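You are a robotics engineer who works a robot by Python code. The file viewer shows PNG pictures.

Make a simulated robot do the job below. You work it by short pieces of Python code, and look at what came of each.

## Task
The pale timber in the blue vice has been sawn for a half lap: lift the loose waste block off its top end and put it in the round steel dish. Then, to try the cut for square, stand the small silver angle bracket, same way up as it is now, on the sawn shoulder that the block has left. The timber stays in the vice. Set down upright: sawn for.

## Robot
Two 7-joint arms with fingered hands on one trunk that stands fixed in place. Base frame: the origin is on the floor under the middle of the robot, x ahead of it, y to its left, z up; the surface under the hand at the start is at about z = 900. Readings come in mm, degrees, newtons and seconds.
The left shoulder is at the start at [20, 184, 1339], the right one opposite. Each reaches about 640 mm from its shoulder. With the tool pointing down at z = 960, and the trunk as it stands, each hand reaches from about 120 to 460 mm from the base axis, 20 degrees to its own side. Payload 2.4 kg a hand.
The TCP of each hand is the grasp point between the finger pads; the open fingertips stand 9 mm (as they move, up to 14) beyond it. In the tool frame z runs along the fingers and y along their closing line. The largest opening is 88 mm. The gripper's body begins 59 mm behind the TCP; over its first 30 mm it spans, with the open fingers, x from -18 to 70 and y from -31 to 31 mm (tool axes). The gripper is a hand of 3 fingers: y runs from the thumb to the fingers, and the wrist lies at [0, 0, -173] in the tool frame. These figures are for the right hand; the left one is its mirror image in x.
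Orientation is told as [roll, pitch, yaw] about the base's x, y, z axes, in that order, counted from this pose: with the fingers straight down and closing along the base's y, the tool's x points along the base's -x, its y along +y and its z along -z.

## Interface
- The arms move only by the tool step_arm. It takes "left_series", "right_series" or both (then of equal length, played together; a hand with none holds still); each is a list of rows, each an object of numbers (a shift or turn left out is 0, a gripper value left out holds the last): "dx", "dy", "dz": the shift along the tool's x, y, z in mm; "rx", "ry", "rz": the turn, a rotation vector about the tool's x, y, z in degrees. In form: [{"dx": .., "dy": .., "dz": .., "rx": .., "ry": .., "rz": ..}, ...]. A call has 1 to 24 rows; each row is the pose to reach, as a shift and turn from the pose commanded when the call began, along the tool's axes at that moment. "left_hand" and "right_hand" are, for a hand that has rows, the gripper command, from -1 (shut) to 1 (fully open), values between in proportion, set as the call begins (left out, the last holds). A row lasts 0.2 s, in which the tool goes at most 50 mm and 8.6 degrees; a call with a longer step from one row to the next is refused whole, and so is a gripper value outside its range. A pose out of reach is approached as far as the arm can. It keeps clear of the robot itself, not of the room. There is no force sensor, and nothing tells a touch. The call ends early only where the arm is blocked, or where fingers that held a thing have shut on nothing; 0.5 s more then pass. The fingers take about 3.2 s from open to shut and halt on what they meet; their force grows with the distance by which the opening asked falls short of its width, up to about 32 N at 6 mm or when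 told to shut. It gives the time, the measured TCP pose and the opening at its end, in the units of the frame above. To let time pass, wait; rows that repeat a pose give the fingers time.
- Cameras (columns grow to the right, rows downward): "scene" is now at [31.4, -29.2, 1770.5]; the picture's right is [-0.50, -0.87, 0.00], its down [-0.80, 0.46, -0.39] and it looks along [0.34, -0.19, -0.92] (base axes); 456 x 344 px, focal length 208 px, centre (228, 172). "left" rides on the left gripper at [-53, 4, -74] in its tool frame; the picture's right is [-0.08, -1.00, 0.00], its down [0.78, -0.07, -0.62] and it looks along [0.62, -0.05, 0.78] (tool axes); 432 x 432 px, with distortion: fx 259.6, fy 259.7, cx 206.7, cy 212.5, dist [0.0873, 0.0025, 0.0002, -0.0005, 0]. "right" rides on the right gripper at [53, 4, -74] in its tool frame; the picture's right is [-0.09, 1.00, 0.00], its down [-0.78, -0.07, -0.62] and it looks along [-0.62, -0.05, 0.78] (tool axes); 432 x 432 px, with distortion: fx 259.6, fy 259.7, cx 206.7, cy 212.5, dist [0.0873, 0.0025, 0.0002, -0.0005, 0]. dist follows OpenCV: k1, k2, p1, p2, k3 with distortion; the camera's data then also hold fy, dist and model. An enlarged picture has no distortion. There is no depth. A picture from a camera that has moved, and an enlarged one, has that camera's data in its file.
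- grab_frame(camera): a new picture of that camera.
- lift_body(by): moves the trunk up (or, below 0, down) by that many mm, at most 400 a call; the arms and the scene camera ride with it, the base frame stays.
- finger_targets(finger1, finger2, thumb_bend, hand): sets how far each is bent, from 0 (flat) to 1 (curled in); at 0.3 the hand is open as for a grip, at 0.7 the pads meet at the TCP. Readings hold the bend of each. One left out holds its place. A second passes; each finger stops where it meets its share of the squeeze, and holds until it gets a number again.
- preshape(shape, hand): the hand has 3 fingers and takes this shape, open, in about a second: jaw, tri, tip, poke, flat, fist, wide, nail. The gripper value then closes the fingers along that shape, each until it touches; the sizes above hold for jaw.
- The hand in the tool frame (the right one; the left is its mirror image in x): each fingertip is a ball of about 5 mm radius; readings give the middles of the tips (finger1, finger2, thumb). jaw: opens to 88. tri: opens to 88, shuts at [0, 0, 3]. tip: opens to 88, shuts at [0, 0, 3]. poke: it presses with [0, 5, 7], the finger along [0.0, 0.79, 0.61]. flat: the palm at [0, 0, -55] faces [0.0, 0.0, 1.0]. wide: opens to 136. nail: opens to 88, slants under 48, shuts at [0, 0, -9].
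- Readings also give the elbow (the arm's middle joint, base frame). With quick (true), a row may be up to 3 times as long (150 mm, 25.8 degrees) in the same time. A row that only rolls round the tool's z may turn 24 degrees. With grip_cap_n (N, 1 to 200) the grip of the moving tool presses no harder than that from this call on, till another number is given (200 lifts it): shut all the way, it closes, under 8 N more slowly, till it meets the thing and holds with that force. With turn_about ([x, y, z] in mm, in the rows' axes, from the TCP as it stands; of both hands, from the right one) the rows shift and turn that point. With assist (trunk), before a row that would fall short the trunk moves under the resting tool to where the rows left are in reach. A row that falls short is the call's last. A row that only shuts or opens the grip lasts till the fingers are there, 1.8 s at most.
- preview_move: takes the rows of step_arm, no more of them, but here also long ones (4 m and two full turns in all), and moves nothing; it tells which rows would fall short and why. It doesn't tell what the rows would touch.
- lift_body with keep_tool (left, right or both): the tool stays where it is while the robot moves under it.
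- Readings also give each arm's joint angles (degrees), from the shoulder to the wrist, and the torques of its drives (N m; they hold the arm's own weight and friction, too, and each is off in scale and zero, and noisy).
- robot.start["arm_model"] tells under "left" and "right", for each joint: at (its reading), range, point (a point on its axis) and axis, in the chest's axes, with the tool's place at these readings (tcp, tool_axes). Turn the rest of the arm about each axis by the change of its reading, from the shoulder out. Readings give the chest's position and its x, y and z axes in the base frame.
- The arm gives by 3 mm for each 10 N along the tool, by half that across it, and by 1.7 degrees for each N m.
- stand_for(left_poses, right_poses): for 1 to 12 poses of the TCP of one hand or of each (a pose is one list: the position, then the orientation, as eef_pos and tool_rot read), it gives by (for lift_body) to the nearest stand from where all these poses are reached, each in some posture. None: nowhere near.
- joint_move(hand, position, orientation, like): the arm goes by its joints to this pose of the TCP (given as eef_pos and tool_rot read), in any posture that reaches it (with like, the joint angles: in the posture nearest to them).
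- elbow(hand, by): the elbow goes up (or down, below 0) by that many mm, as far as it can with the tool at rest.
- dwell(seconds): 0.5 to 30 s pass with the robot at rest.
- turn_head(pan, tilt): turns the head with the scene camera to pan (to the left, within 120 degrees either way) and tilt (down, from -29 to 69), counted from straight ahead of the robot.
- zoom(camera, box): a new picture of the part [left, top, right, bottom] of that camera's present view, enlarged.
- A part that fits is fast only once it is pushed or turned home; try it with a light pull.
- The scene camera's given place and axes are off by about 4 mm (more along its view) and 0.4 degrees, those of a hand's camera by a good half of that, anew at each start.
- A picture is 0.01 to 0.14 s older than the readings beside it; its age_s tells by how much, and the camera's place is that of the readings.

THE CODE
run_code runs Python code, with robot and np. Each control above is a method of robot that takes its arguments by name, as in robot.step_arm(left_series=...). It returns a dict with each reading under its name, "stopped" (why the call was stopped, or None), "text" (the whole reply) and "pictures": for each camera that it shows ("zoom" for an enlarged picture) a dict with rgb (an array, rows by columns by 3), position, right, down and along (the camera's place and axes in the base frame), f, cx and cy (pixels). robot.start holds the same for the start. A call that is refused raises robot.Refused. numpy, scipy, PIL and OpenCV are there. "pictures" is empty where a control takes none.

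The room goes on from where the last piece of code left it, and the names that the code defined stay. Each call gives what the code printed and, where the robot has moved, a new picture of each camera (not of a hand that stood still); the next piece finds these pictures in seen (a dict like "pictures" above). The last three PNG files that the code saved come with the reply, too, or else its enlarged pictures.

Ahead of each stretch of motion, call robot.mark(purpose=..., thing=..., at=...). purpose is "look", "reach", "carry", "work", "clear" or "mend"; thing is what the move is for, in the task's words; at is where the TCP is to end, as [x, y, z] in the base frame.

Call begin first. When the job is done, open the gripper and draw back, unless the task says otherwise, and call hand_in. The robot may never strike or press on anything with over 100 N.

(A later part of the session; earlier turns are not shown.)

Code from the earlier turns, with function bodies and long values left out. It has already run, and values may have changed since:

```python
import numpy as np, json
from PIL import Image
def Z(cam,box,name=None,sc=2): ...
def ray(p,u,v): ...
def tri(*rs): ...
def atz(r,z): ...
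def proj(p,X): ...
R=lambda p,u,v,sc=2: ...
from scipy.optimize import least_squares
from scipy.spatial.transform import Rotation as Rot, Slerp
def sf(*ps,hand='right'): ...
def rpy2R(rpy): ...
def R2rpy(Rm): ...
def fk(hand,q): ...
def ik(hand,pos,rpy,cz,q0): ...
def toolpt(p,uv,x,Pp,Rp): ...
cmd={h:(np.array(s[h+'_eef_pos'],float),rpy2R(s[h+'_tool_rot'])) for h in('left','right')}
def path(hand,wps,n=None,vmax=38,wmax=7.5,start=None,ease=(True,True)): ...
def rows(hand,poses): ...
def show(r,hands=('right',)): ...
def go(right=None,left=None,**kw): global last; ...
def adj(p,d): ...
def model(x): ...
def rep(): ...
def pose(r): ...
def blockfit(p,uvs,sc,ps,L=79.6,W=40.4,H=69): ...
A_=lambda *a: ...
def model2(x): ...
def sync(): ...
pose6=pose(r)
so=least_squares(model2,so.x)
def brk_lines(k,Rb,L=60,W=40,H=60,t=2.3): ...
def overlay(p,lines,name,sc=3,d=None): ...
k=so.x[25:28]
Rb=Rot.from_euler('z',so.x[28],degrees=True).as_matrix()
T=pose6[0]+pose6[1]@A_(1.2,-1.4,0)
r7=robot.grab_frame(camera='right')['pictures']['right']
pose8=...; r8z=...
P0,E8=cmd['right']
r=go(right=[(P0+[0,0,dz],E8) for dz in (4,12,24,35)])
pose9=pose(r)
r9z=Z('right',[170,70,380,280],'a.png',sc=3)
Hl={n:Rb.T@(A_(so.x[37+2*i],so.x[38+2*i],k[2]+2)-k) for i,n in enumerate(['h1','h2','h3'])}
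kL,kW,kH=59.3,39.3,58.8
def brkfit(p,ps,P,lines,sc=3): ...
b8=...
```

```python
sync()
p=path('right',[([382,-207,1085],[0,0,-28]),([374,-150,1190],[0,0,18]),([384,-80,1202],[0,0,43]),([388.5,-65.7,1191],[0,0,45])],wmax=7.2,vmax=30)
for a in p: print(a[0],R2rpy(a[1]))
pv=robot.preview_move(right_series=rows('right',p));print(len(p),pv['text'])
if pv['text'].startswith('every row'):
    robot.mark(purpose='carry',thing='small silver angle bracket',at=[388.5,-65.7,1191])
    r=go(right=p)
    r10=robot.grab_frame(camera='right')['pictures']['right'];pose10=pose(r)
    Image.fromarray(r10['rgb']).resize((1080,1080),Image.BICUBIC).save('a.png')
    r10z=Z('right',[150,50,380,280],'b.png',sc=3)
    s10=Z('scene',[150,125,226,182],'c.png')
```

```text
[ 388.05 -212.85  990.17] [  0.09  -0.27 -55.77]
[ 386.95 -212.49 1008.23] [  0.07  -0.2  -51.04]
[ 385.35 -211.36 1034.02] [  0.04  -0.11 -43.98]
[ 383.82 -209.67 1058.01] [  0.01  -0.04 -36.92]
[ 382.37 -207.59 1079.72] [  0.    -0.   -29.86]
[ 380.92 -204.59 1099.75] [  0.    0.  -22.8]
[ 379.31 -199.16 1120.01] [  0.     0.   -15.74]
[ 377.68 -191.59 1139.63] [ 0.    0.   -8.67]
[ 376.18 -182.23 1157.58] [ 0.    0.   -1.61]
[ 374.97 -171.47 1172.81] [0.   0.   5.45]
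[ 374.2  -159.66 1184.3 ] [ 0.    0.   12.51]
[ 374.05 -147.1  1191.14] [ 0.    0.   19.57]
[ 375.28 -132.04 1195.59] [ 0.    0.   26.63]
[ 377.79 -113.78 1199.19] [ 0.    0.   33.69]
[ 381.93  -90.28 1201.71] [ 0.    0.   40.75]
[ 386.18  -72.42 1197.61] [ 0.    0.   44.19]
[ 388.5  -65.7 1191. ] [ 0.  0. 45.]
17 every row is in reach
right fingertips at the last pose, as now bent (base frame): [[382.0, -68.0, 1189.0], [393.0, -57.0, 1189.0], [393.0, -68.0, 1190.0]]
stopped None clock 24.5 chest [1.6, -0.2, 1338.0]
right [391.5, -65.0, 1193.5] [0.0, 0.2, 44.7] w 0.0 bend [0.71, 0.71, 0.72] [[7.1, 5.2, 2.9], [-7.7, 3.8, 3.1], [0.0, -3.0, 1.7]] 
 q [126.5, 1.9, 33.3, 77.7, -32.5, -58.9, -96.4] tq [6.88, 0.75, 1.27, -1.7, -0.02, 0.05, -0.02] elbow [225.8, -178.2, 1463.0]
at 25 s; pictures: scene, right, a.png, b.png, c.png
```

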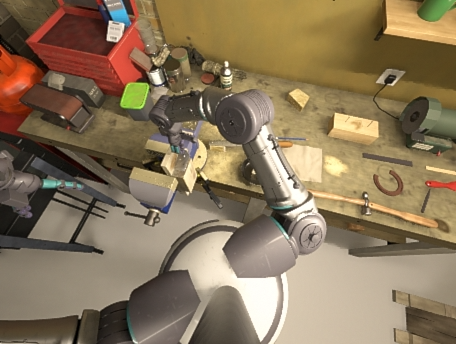

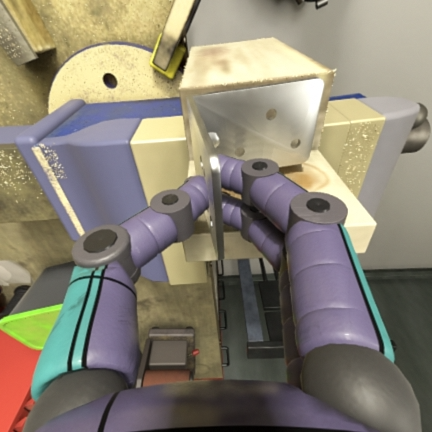

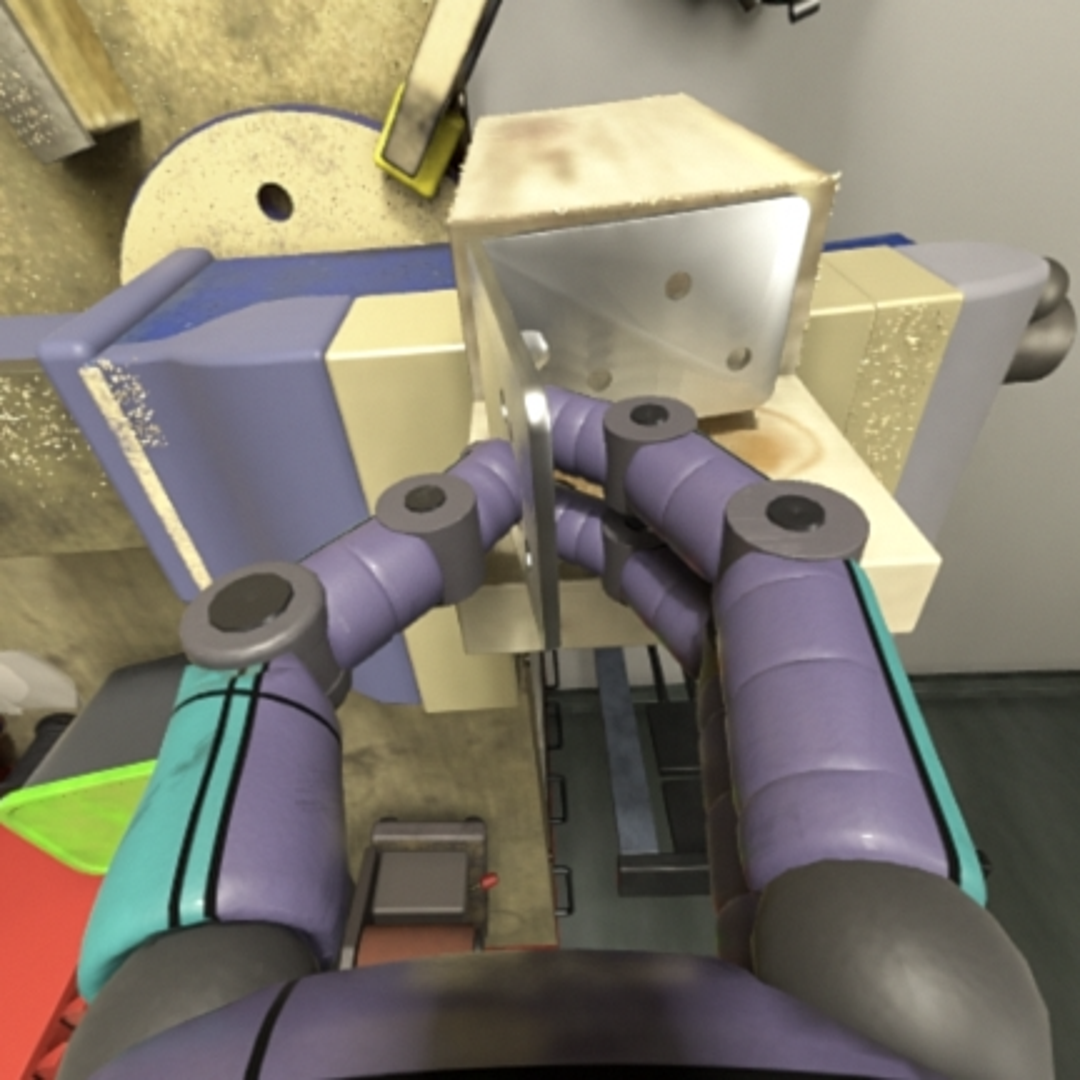

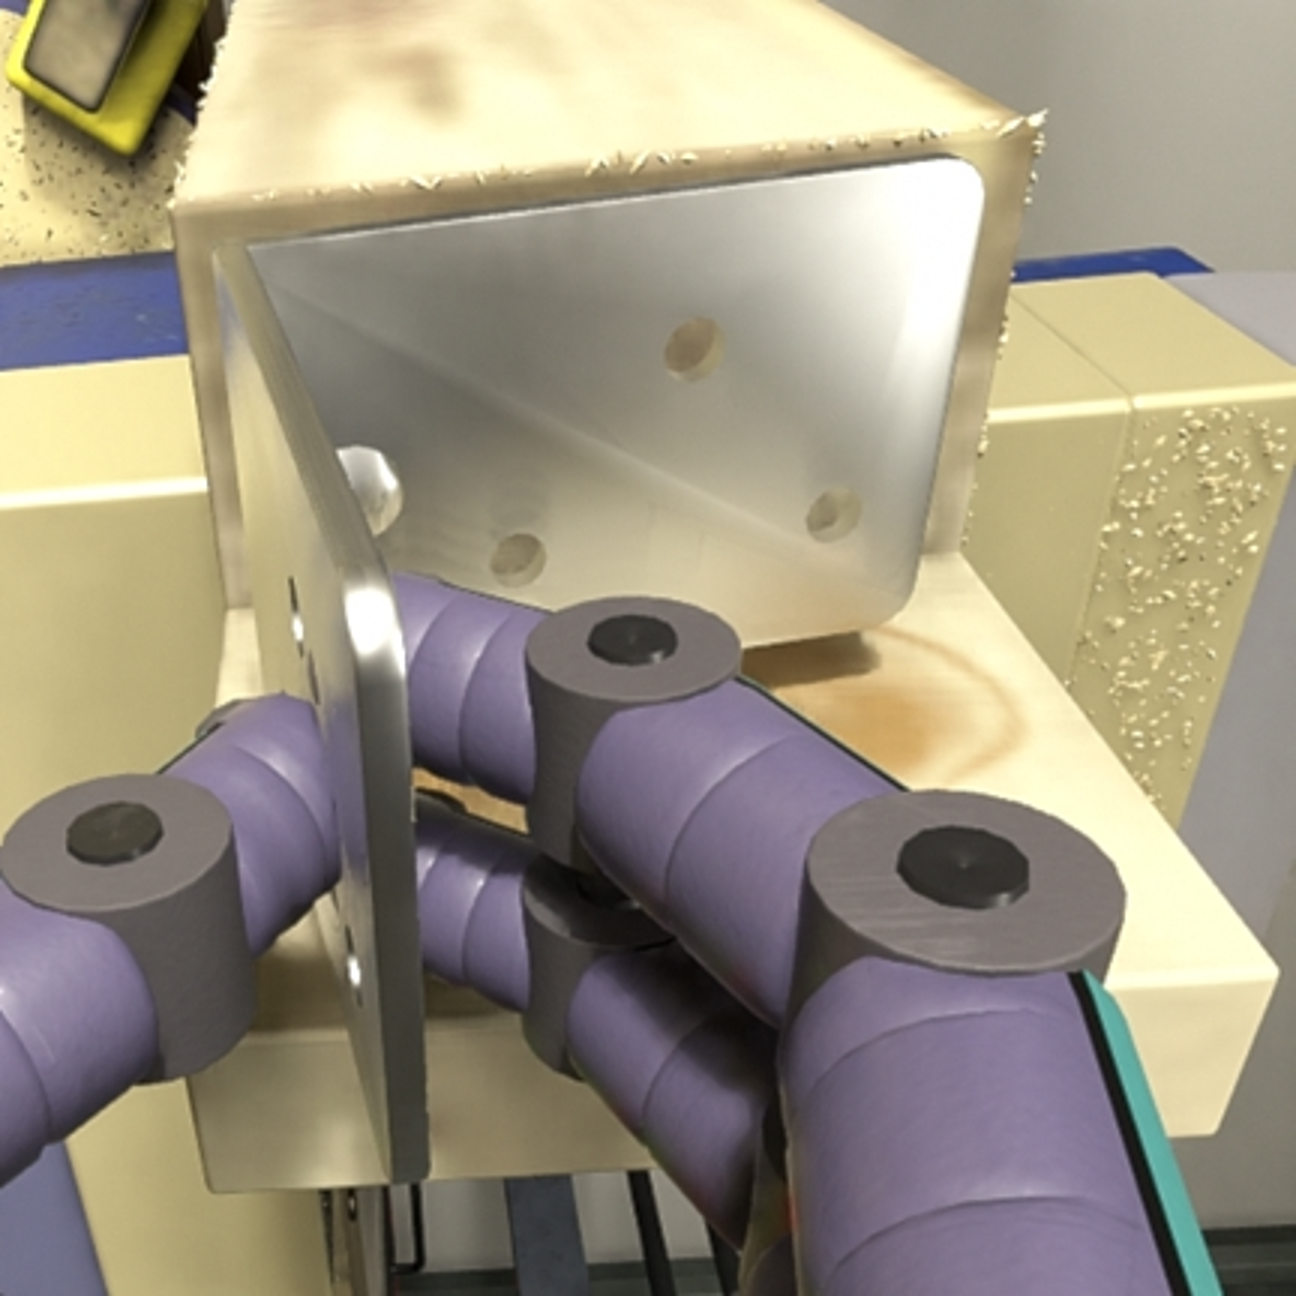

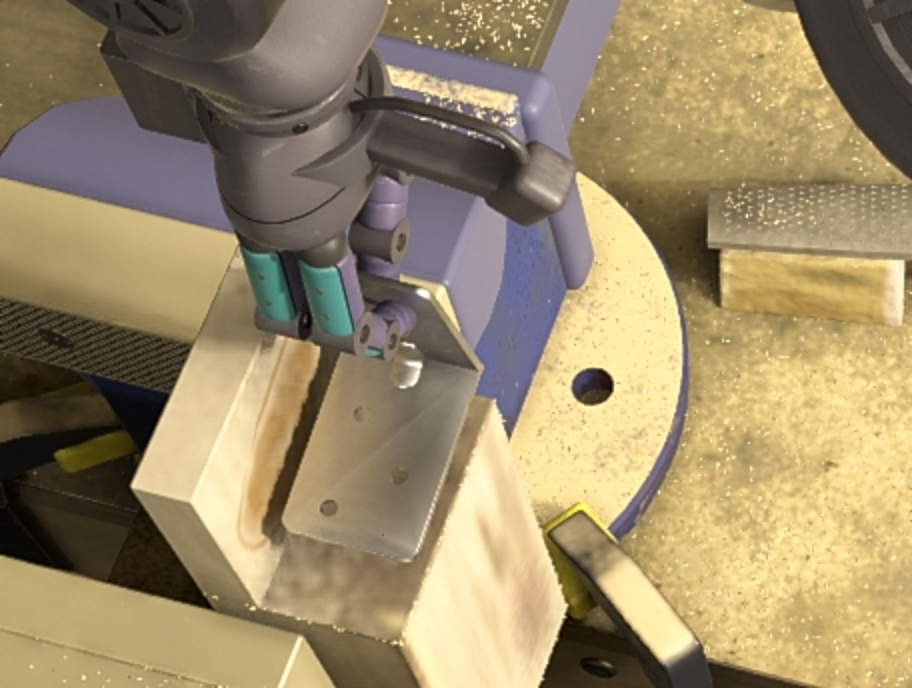

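```python
b10=brkfit(r10z,pose10,{'h1':(833,514),'h2':(694,349),'h3':(518,560),'in':(247,246),'tf':(410,1182)},[('near',(900,162)),('toe',(980,235)),('toe',(921,560)),('far',(800,640)),('topin',(409,700)),('topin',(425,1100)),('topout',(357,700)),('topout',(386,1100))])
pa=adj(r10z,so.x[12:18])
def timb(x):
    L,W,H=79.5,40.5,69.2;kf,th=x[4],x[5]
    Rz=Rot.from_euler('z',x[3],degrees=True).as_matrix()
    P=[((L/2,-W/2,-H),(172,208)),((-L/2,-W/2,-H),(1036,127)),((-L/2,W/2+kf,-H),(962,551)),((L/2,W/2+kf,-H),(226,608)),((-L/2,W/2+kf,0),(1281,970)),((-L/2,W/2+kf+th,0),(1218,1135)),((L/2,W/2+kf+th,0),(210,1193))]
    return np.concatenate([proj(pa,x[:3]+Rz@A_(*X))-np.array(uv)/3 for X,uv in P])
ot=least_squares(timb,A_(376,-43,1182.6,-45,2,18));print(ot.x,ot.cost)
Rz=Rot.from_euler('z',ot.x[3],degrees=True).as_matrix();S0=ot.x[:3]-[0,0,69.2]
def corners(ps,b):
    for n,X in dict(heel_out=(0,kW/2,0),heel_in=(0,-kW/2,0),toe_out=(kL,kW/2,0),toe_in=(kL,-kW/2,0),top_in=(0,-kW/2,kH)).items():
        print(n,Rz.T@(ps[0]+ps[1]@(b[0]+b[1]@A_(*X))-S0))
corners(pose10,b10);print('tcp',Rz.T@(pose10[0]-S0))
print('with pose as on the bench');corners(pose10,b8)
# scene check of the holes
for n,a,b in (('h1',(329,508),(833,514)),('h2',(399,476),(694,349)),('h3',(362,413),(518,560)),('in',(477,370),(247,246)),('Cs',(496,402),(172,208)),('Bs',(403,642),(1036,127))):
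    X,e=tri(R(adj(s10,so.x[:6]),*a),R(pa,*b,3));print(n,Rz.T@(X-S0),e)
```

```text
fit [ 0.88 -7.09 43.87  9.38  0.36  0.25] 2.1649592576728978
[ 376.36  -42.96 1184.34  -44.89    0.8    17.04] 1.7069579073670431
heel_out [ 33.12 -25.65  34.68]
heel_in [33.6  13.64 34.31]
toe_out [-25.38 -25.04  25.02]
toe_in [-24.91  14.26  24.65]
top_in [24.02 14.31 92.32]
tcp [26.28 -4.92 78.36]
with pose as on the bench
heel_out [ 26.47 -26.87  31.93]
heel_in [26.89 12.42 31.19]
toe_out [-32.81 -26.25  30.45]
toe_in [-32.38  13.04  29.71]
top_in [25.43 13.54 89.96]
h1 [-16.85   2.76  27.56] [0.1, 0.1]
h2 [ -3.46 -13.38  30.1 ] [0.1, 0.1]
h3 [10.86  2.07 33.25] [0.1, 0.1]
in [ 30.22 -25.85  37.67] [0.1, 0.1]
Cs [ 40.14 -20.29  -3.16] [0.7, 0.7]
Bs [-39.74 -20.75  -1.3 ] [0.8, 0.8]
at 25 s; pictures: none, as the robot has not moved
```

```python
sync();P0,E0=cmd['right']
dl=Rz@A_(-0.5,5.8,-34.5)
p=[]
for fz,fxy,fr in ((0.08,0.12,0.15),(0.25,0.38,0.42),(0.48,0.68,0.72),(0.70,0.9,0.93),(0.86,1,1),(0.95,1,1),(1,1,1)):
    p.append((P0+dl*[fxy,fxy,fz],Rot.from_euler('z',0.6*fr,degrees=True).as_matrix()@E0@Rot.from_euler('x',-9*fr,degrees=True).as_matrix()))
corners(p[-1],b10)
robot.mark(purpose='carry',thing='small silver angle bracket',at=[round(float(a),1) for a in p[-1][0]])
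r=go(right=p)
r11=robot.grab_frame(camera='right')['pictures']['right'];pose11=pose(r);print(p[-1][0])
r11z=Z('right',[150,50,380,280],'b.png',sc=3)
s11=Z('scene',[150,125,226,182],'c.png')
```

```text
heel_out [ 25.91 -19.8   -0.37]
heel_in [25.93 19.49 -0.77]
toe_out [-33.39 -19.77  -0.77]
toe_in [-33.37  19.52  -1.17]
top_in [25.54 20.09 58.02]
stopped None clock 26.1 chest [1.2, -0.2, 1338.1]
right [393.2, -60.3, 1159.1] [9.1, 0.5, 45.3] w 0.0 bend [0.71, 0.71, 0.73] [[7.1, 5.2, 2.9], [-7.7, 3.8, 3.1], [0.0, -3.0, 1.7]] 
 q [116.4, 4.4, 35.7, 69.6, -29.4, -61.4, -103.3] tq [5.39, -0.24, 0.64, -1.29, -0.13, 0.02, -0.06] elbow [243.0, -183.0, 1425.4]
[ 395.24  -60.54 1159.  ]
at 26 s; pictures: scene, right, b.png, c.png
```

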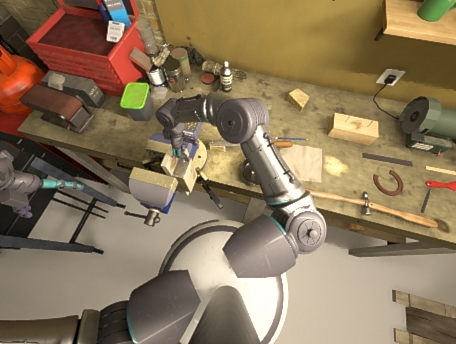

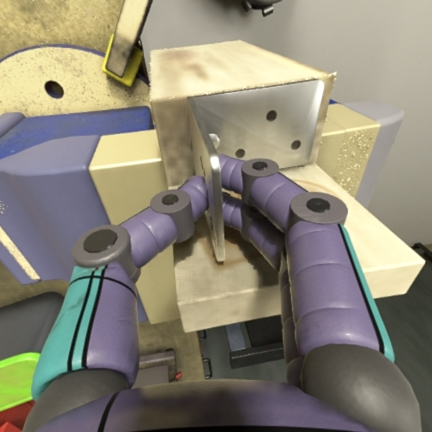

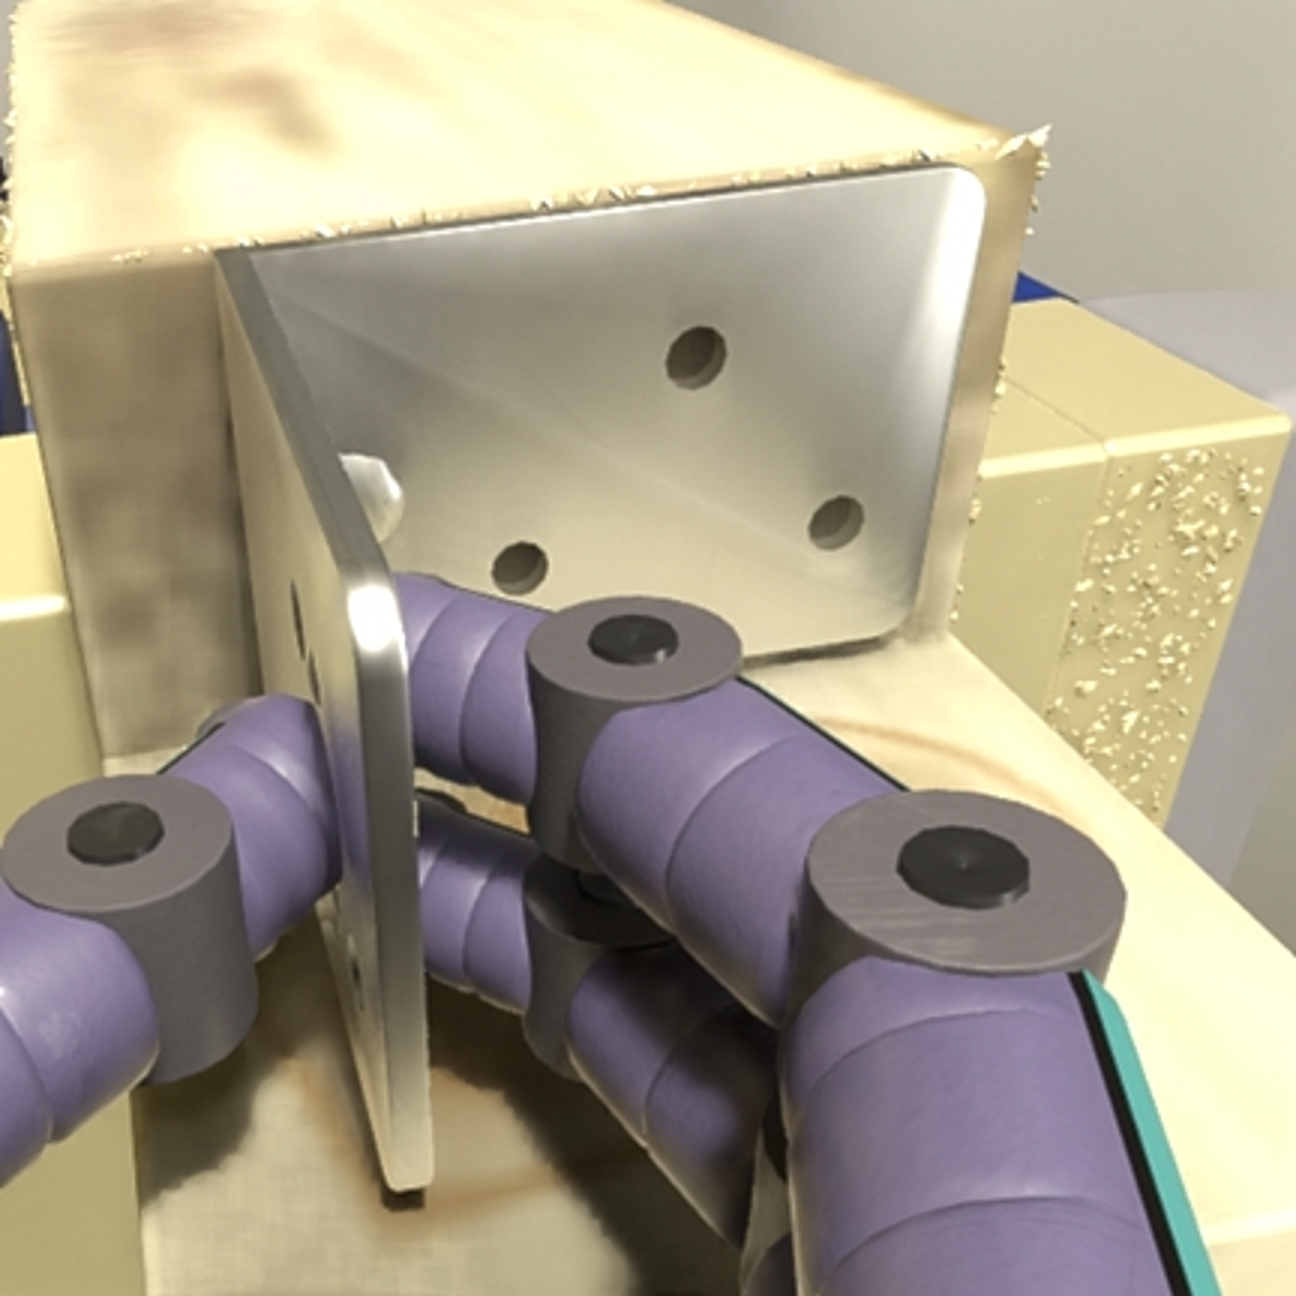

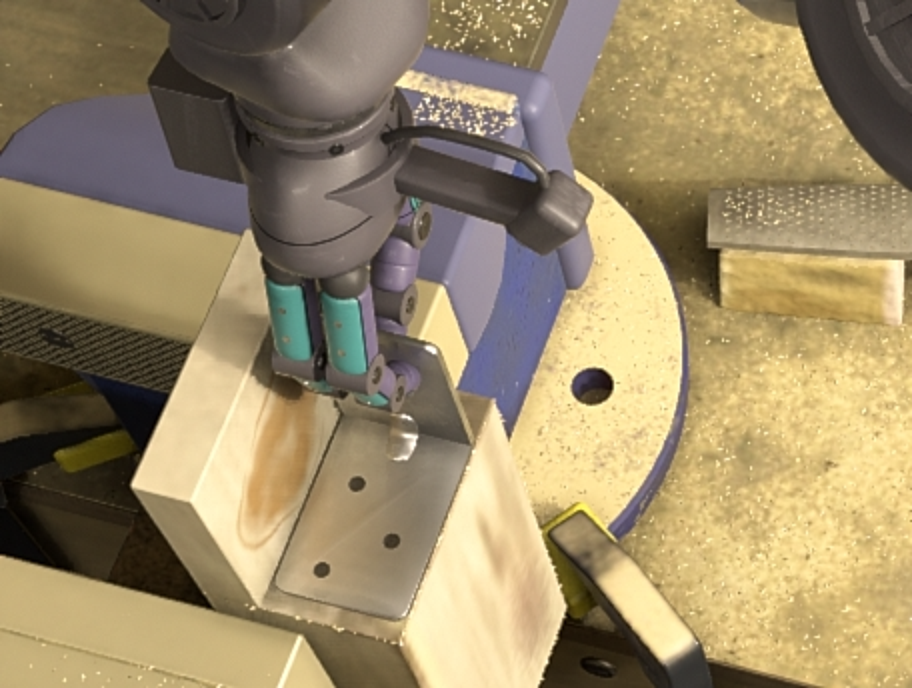

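```python
pa=adj(r11z,so.x[12:18]);hs=[]
for n,a,b in (('h1',(322,570),(836,522)),('h2',(391,541),(696,357)),('h3',(357,484),(519,568)),('Cs',(496,402),(10,275)),('Bs',(403,642),(1038,142))):
    X,e=tri(R(adj(s11,so.x[:6]),*a),R(pa,*b,3));hs.append(Rz.T@(X-S0));print(n,hs[-1],e)
gap=np.mean([h[2] for h in hs[:3]])-2.3-np.mean([h[2] for h in hs[3:]]);print('gap',gap)
if gap<2:
    sync();P0,E0=cmd['right']
    robot.mark(purpose='clear',thing='small silver angle bracket',at=[335,-215,1290])
    r=go(right=[(P0,E0)],right_hand=-0.35)
    r12=robot.grab_frame(camera='right')['pictures']['right']
    Image.fromarray(r12['rgb']).resize((864,864),Image.BICUBIC).save('a.png')
    if r['right_width']>18:
        e=R2rpy(E0)
        p=[(P0+[-0.5,-0.5,6],E0),(P0+[-1.5,-1.5,20],E0)]
        p+=path('right',[(P0+[-10,-14,62],[5,0,45]),([335,-215,1290],[0,0,30])],start=p[-1],ease=(False,True),vmax=36)
        r=go(right=p,right_hand=1)
        s13=Z('scene',[150,133,226,190],'b.png')
        s14=Z('scene',[200,130,300,205],'c.png')
```

```text
h1 [-26.21   6.64   1.03] [0.8, 0.8]
h2 [-12.44  -9.35   1.29] [0.8, 0.8]
h3 [1.99 6.68 0.91] [0.8, 0.8]
Cs [ 39.48 -21.77  -1.88] [0.2, 0.2]
Bs [-39.87 -21.94  -1.58] [0.2, 0.2]
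gap 0.5090901603900422
stopped None clock 27.6 chest [1.5, -0.2, 1338.0]
right [394.7, -61.1, 1157.9] [9.1, 0.5, 45.3] w 30.3 bend [0.57, 0.57, 0.56] [[8.6, 18.3, 3.1], [-8.0, 19.2, 3.0], [-0.3, -19.6, 1.8]] 
 q [116.1, 4.3, 35.6, 69.4, -29.5, -61.3, -103.3] tq [7.19, 0.47, 1.42, -1.79, 0.01, -0.03, -0.04] elbow [243.0, -183.5, 1425.1]
stopped None clock 29.8 chest [1.3, -0.3, 1338.5]
right [335.0, -217.4, 1287.9] [0.3, -0.5, 30.0] w 87.4 bend [0.3, 0.3, 0.3] [[7.9, 50.6, 3.1], [-8.3, 49.0, 4.2], [0.1, -50.5, 2.6]] 
 q [154.7, 29.4, 21.2, 99.0, -37.3, -68.5, -95.4] tq [4.25, -2.56, 1.56, -2.2, -0.01, -0.02, -0.06] elbow [132.6, -294.6, 1521.5]
at 30 s; pictures: scene, right, a.png, b.png, c.png
```

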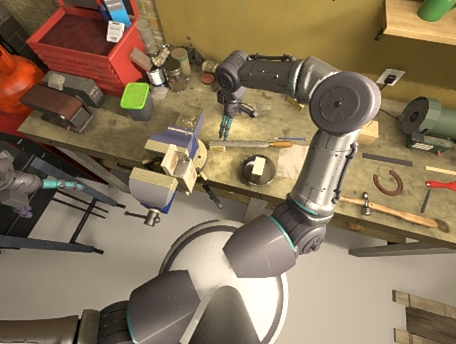

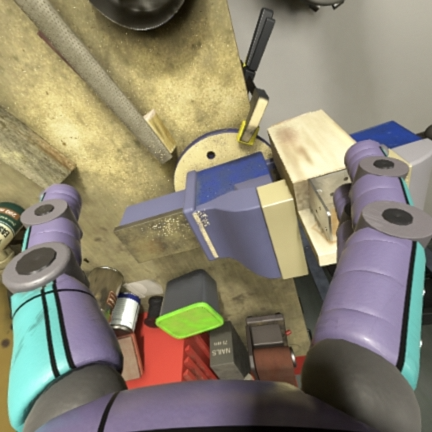

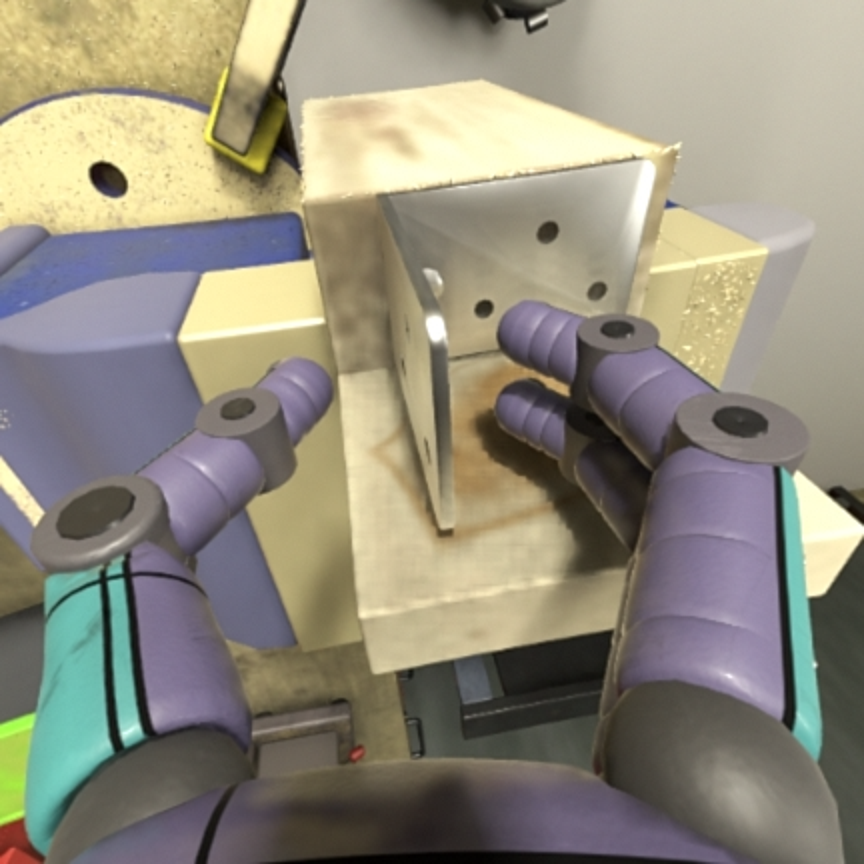

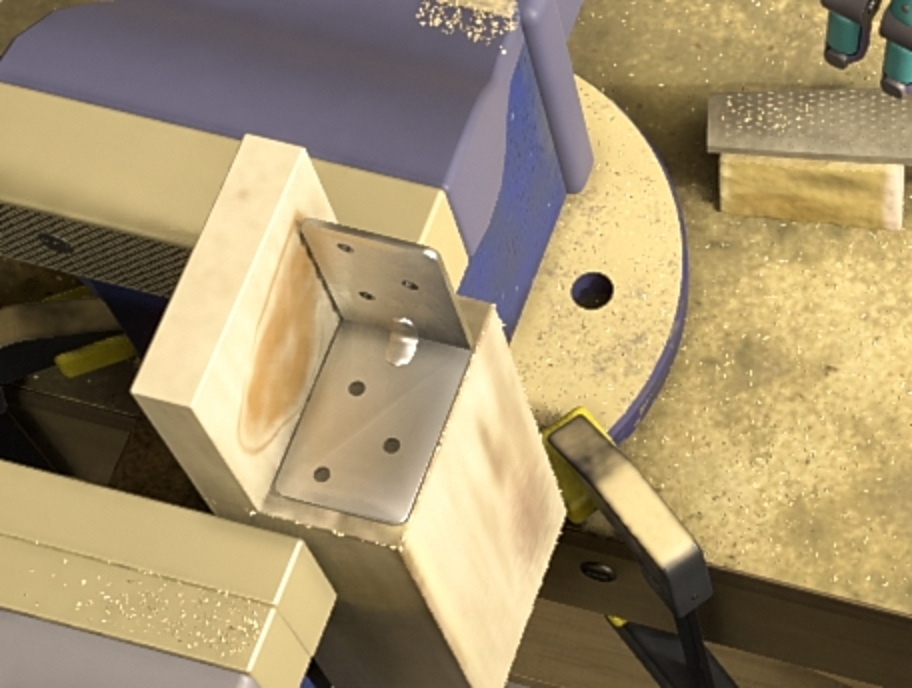

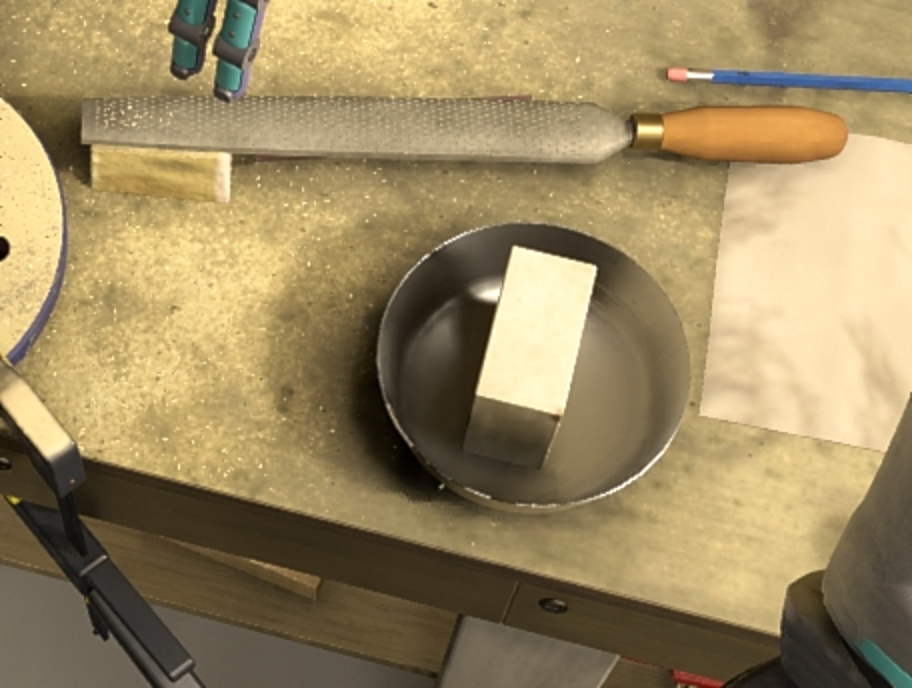

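Request:
hand_in()

```text
Handed in.
```

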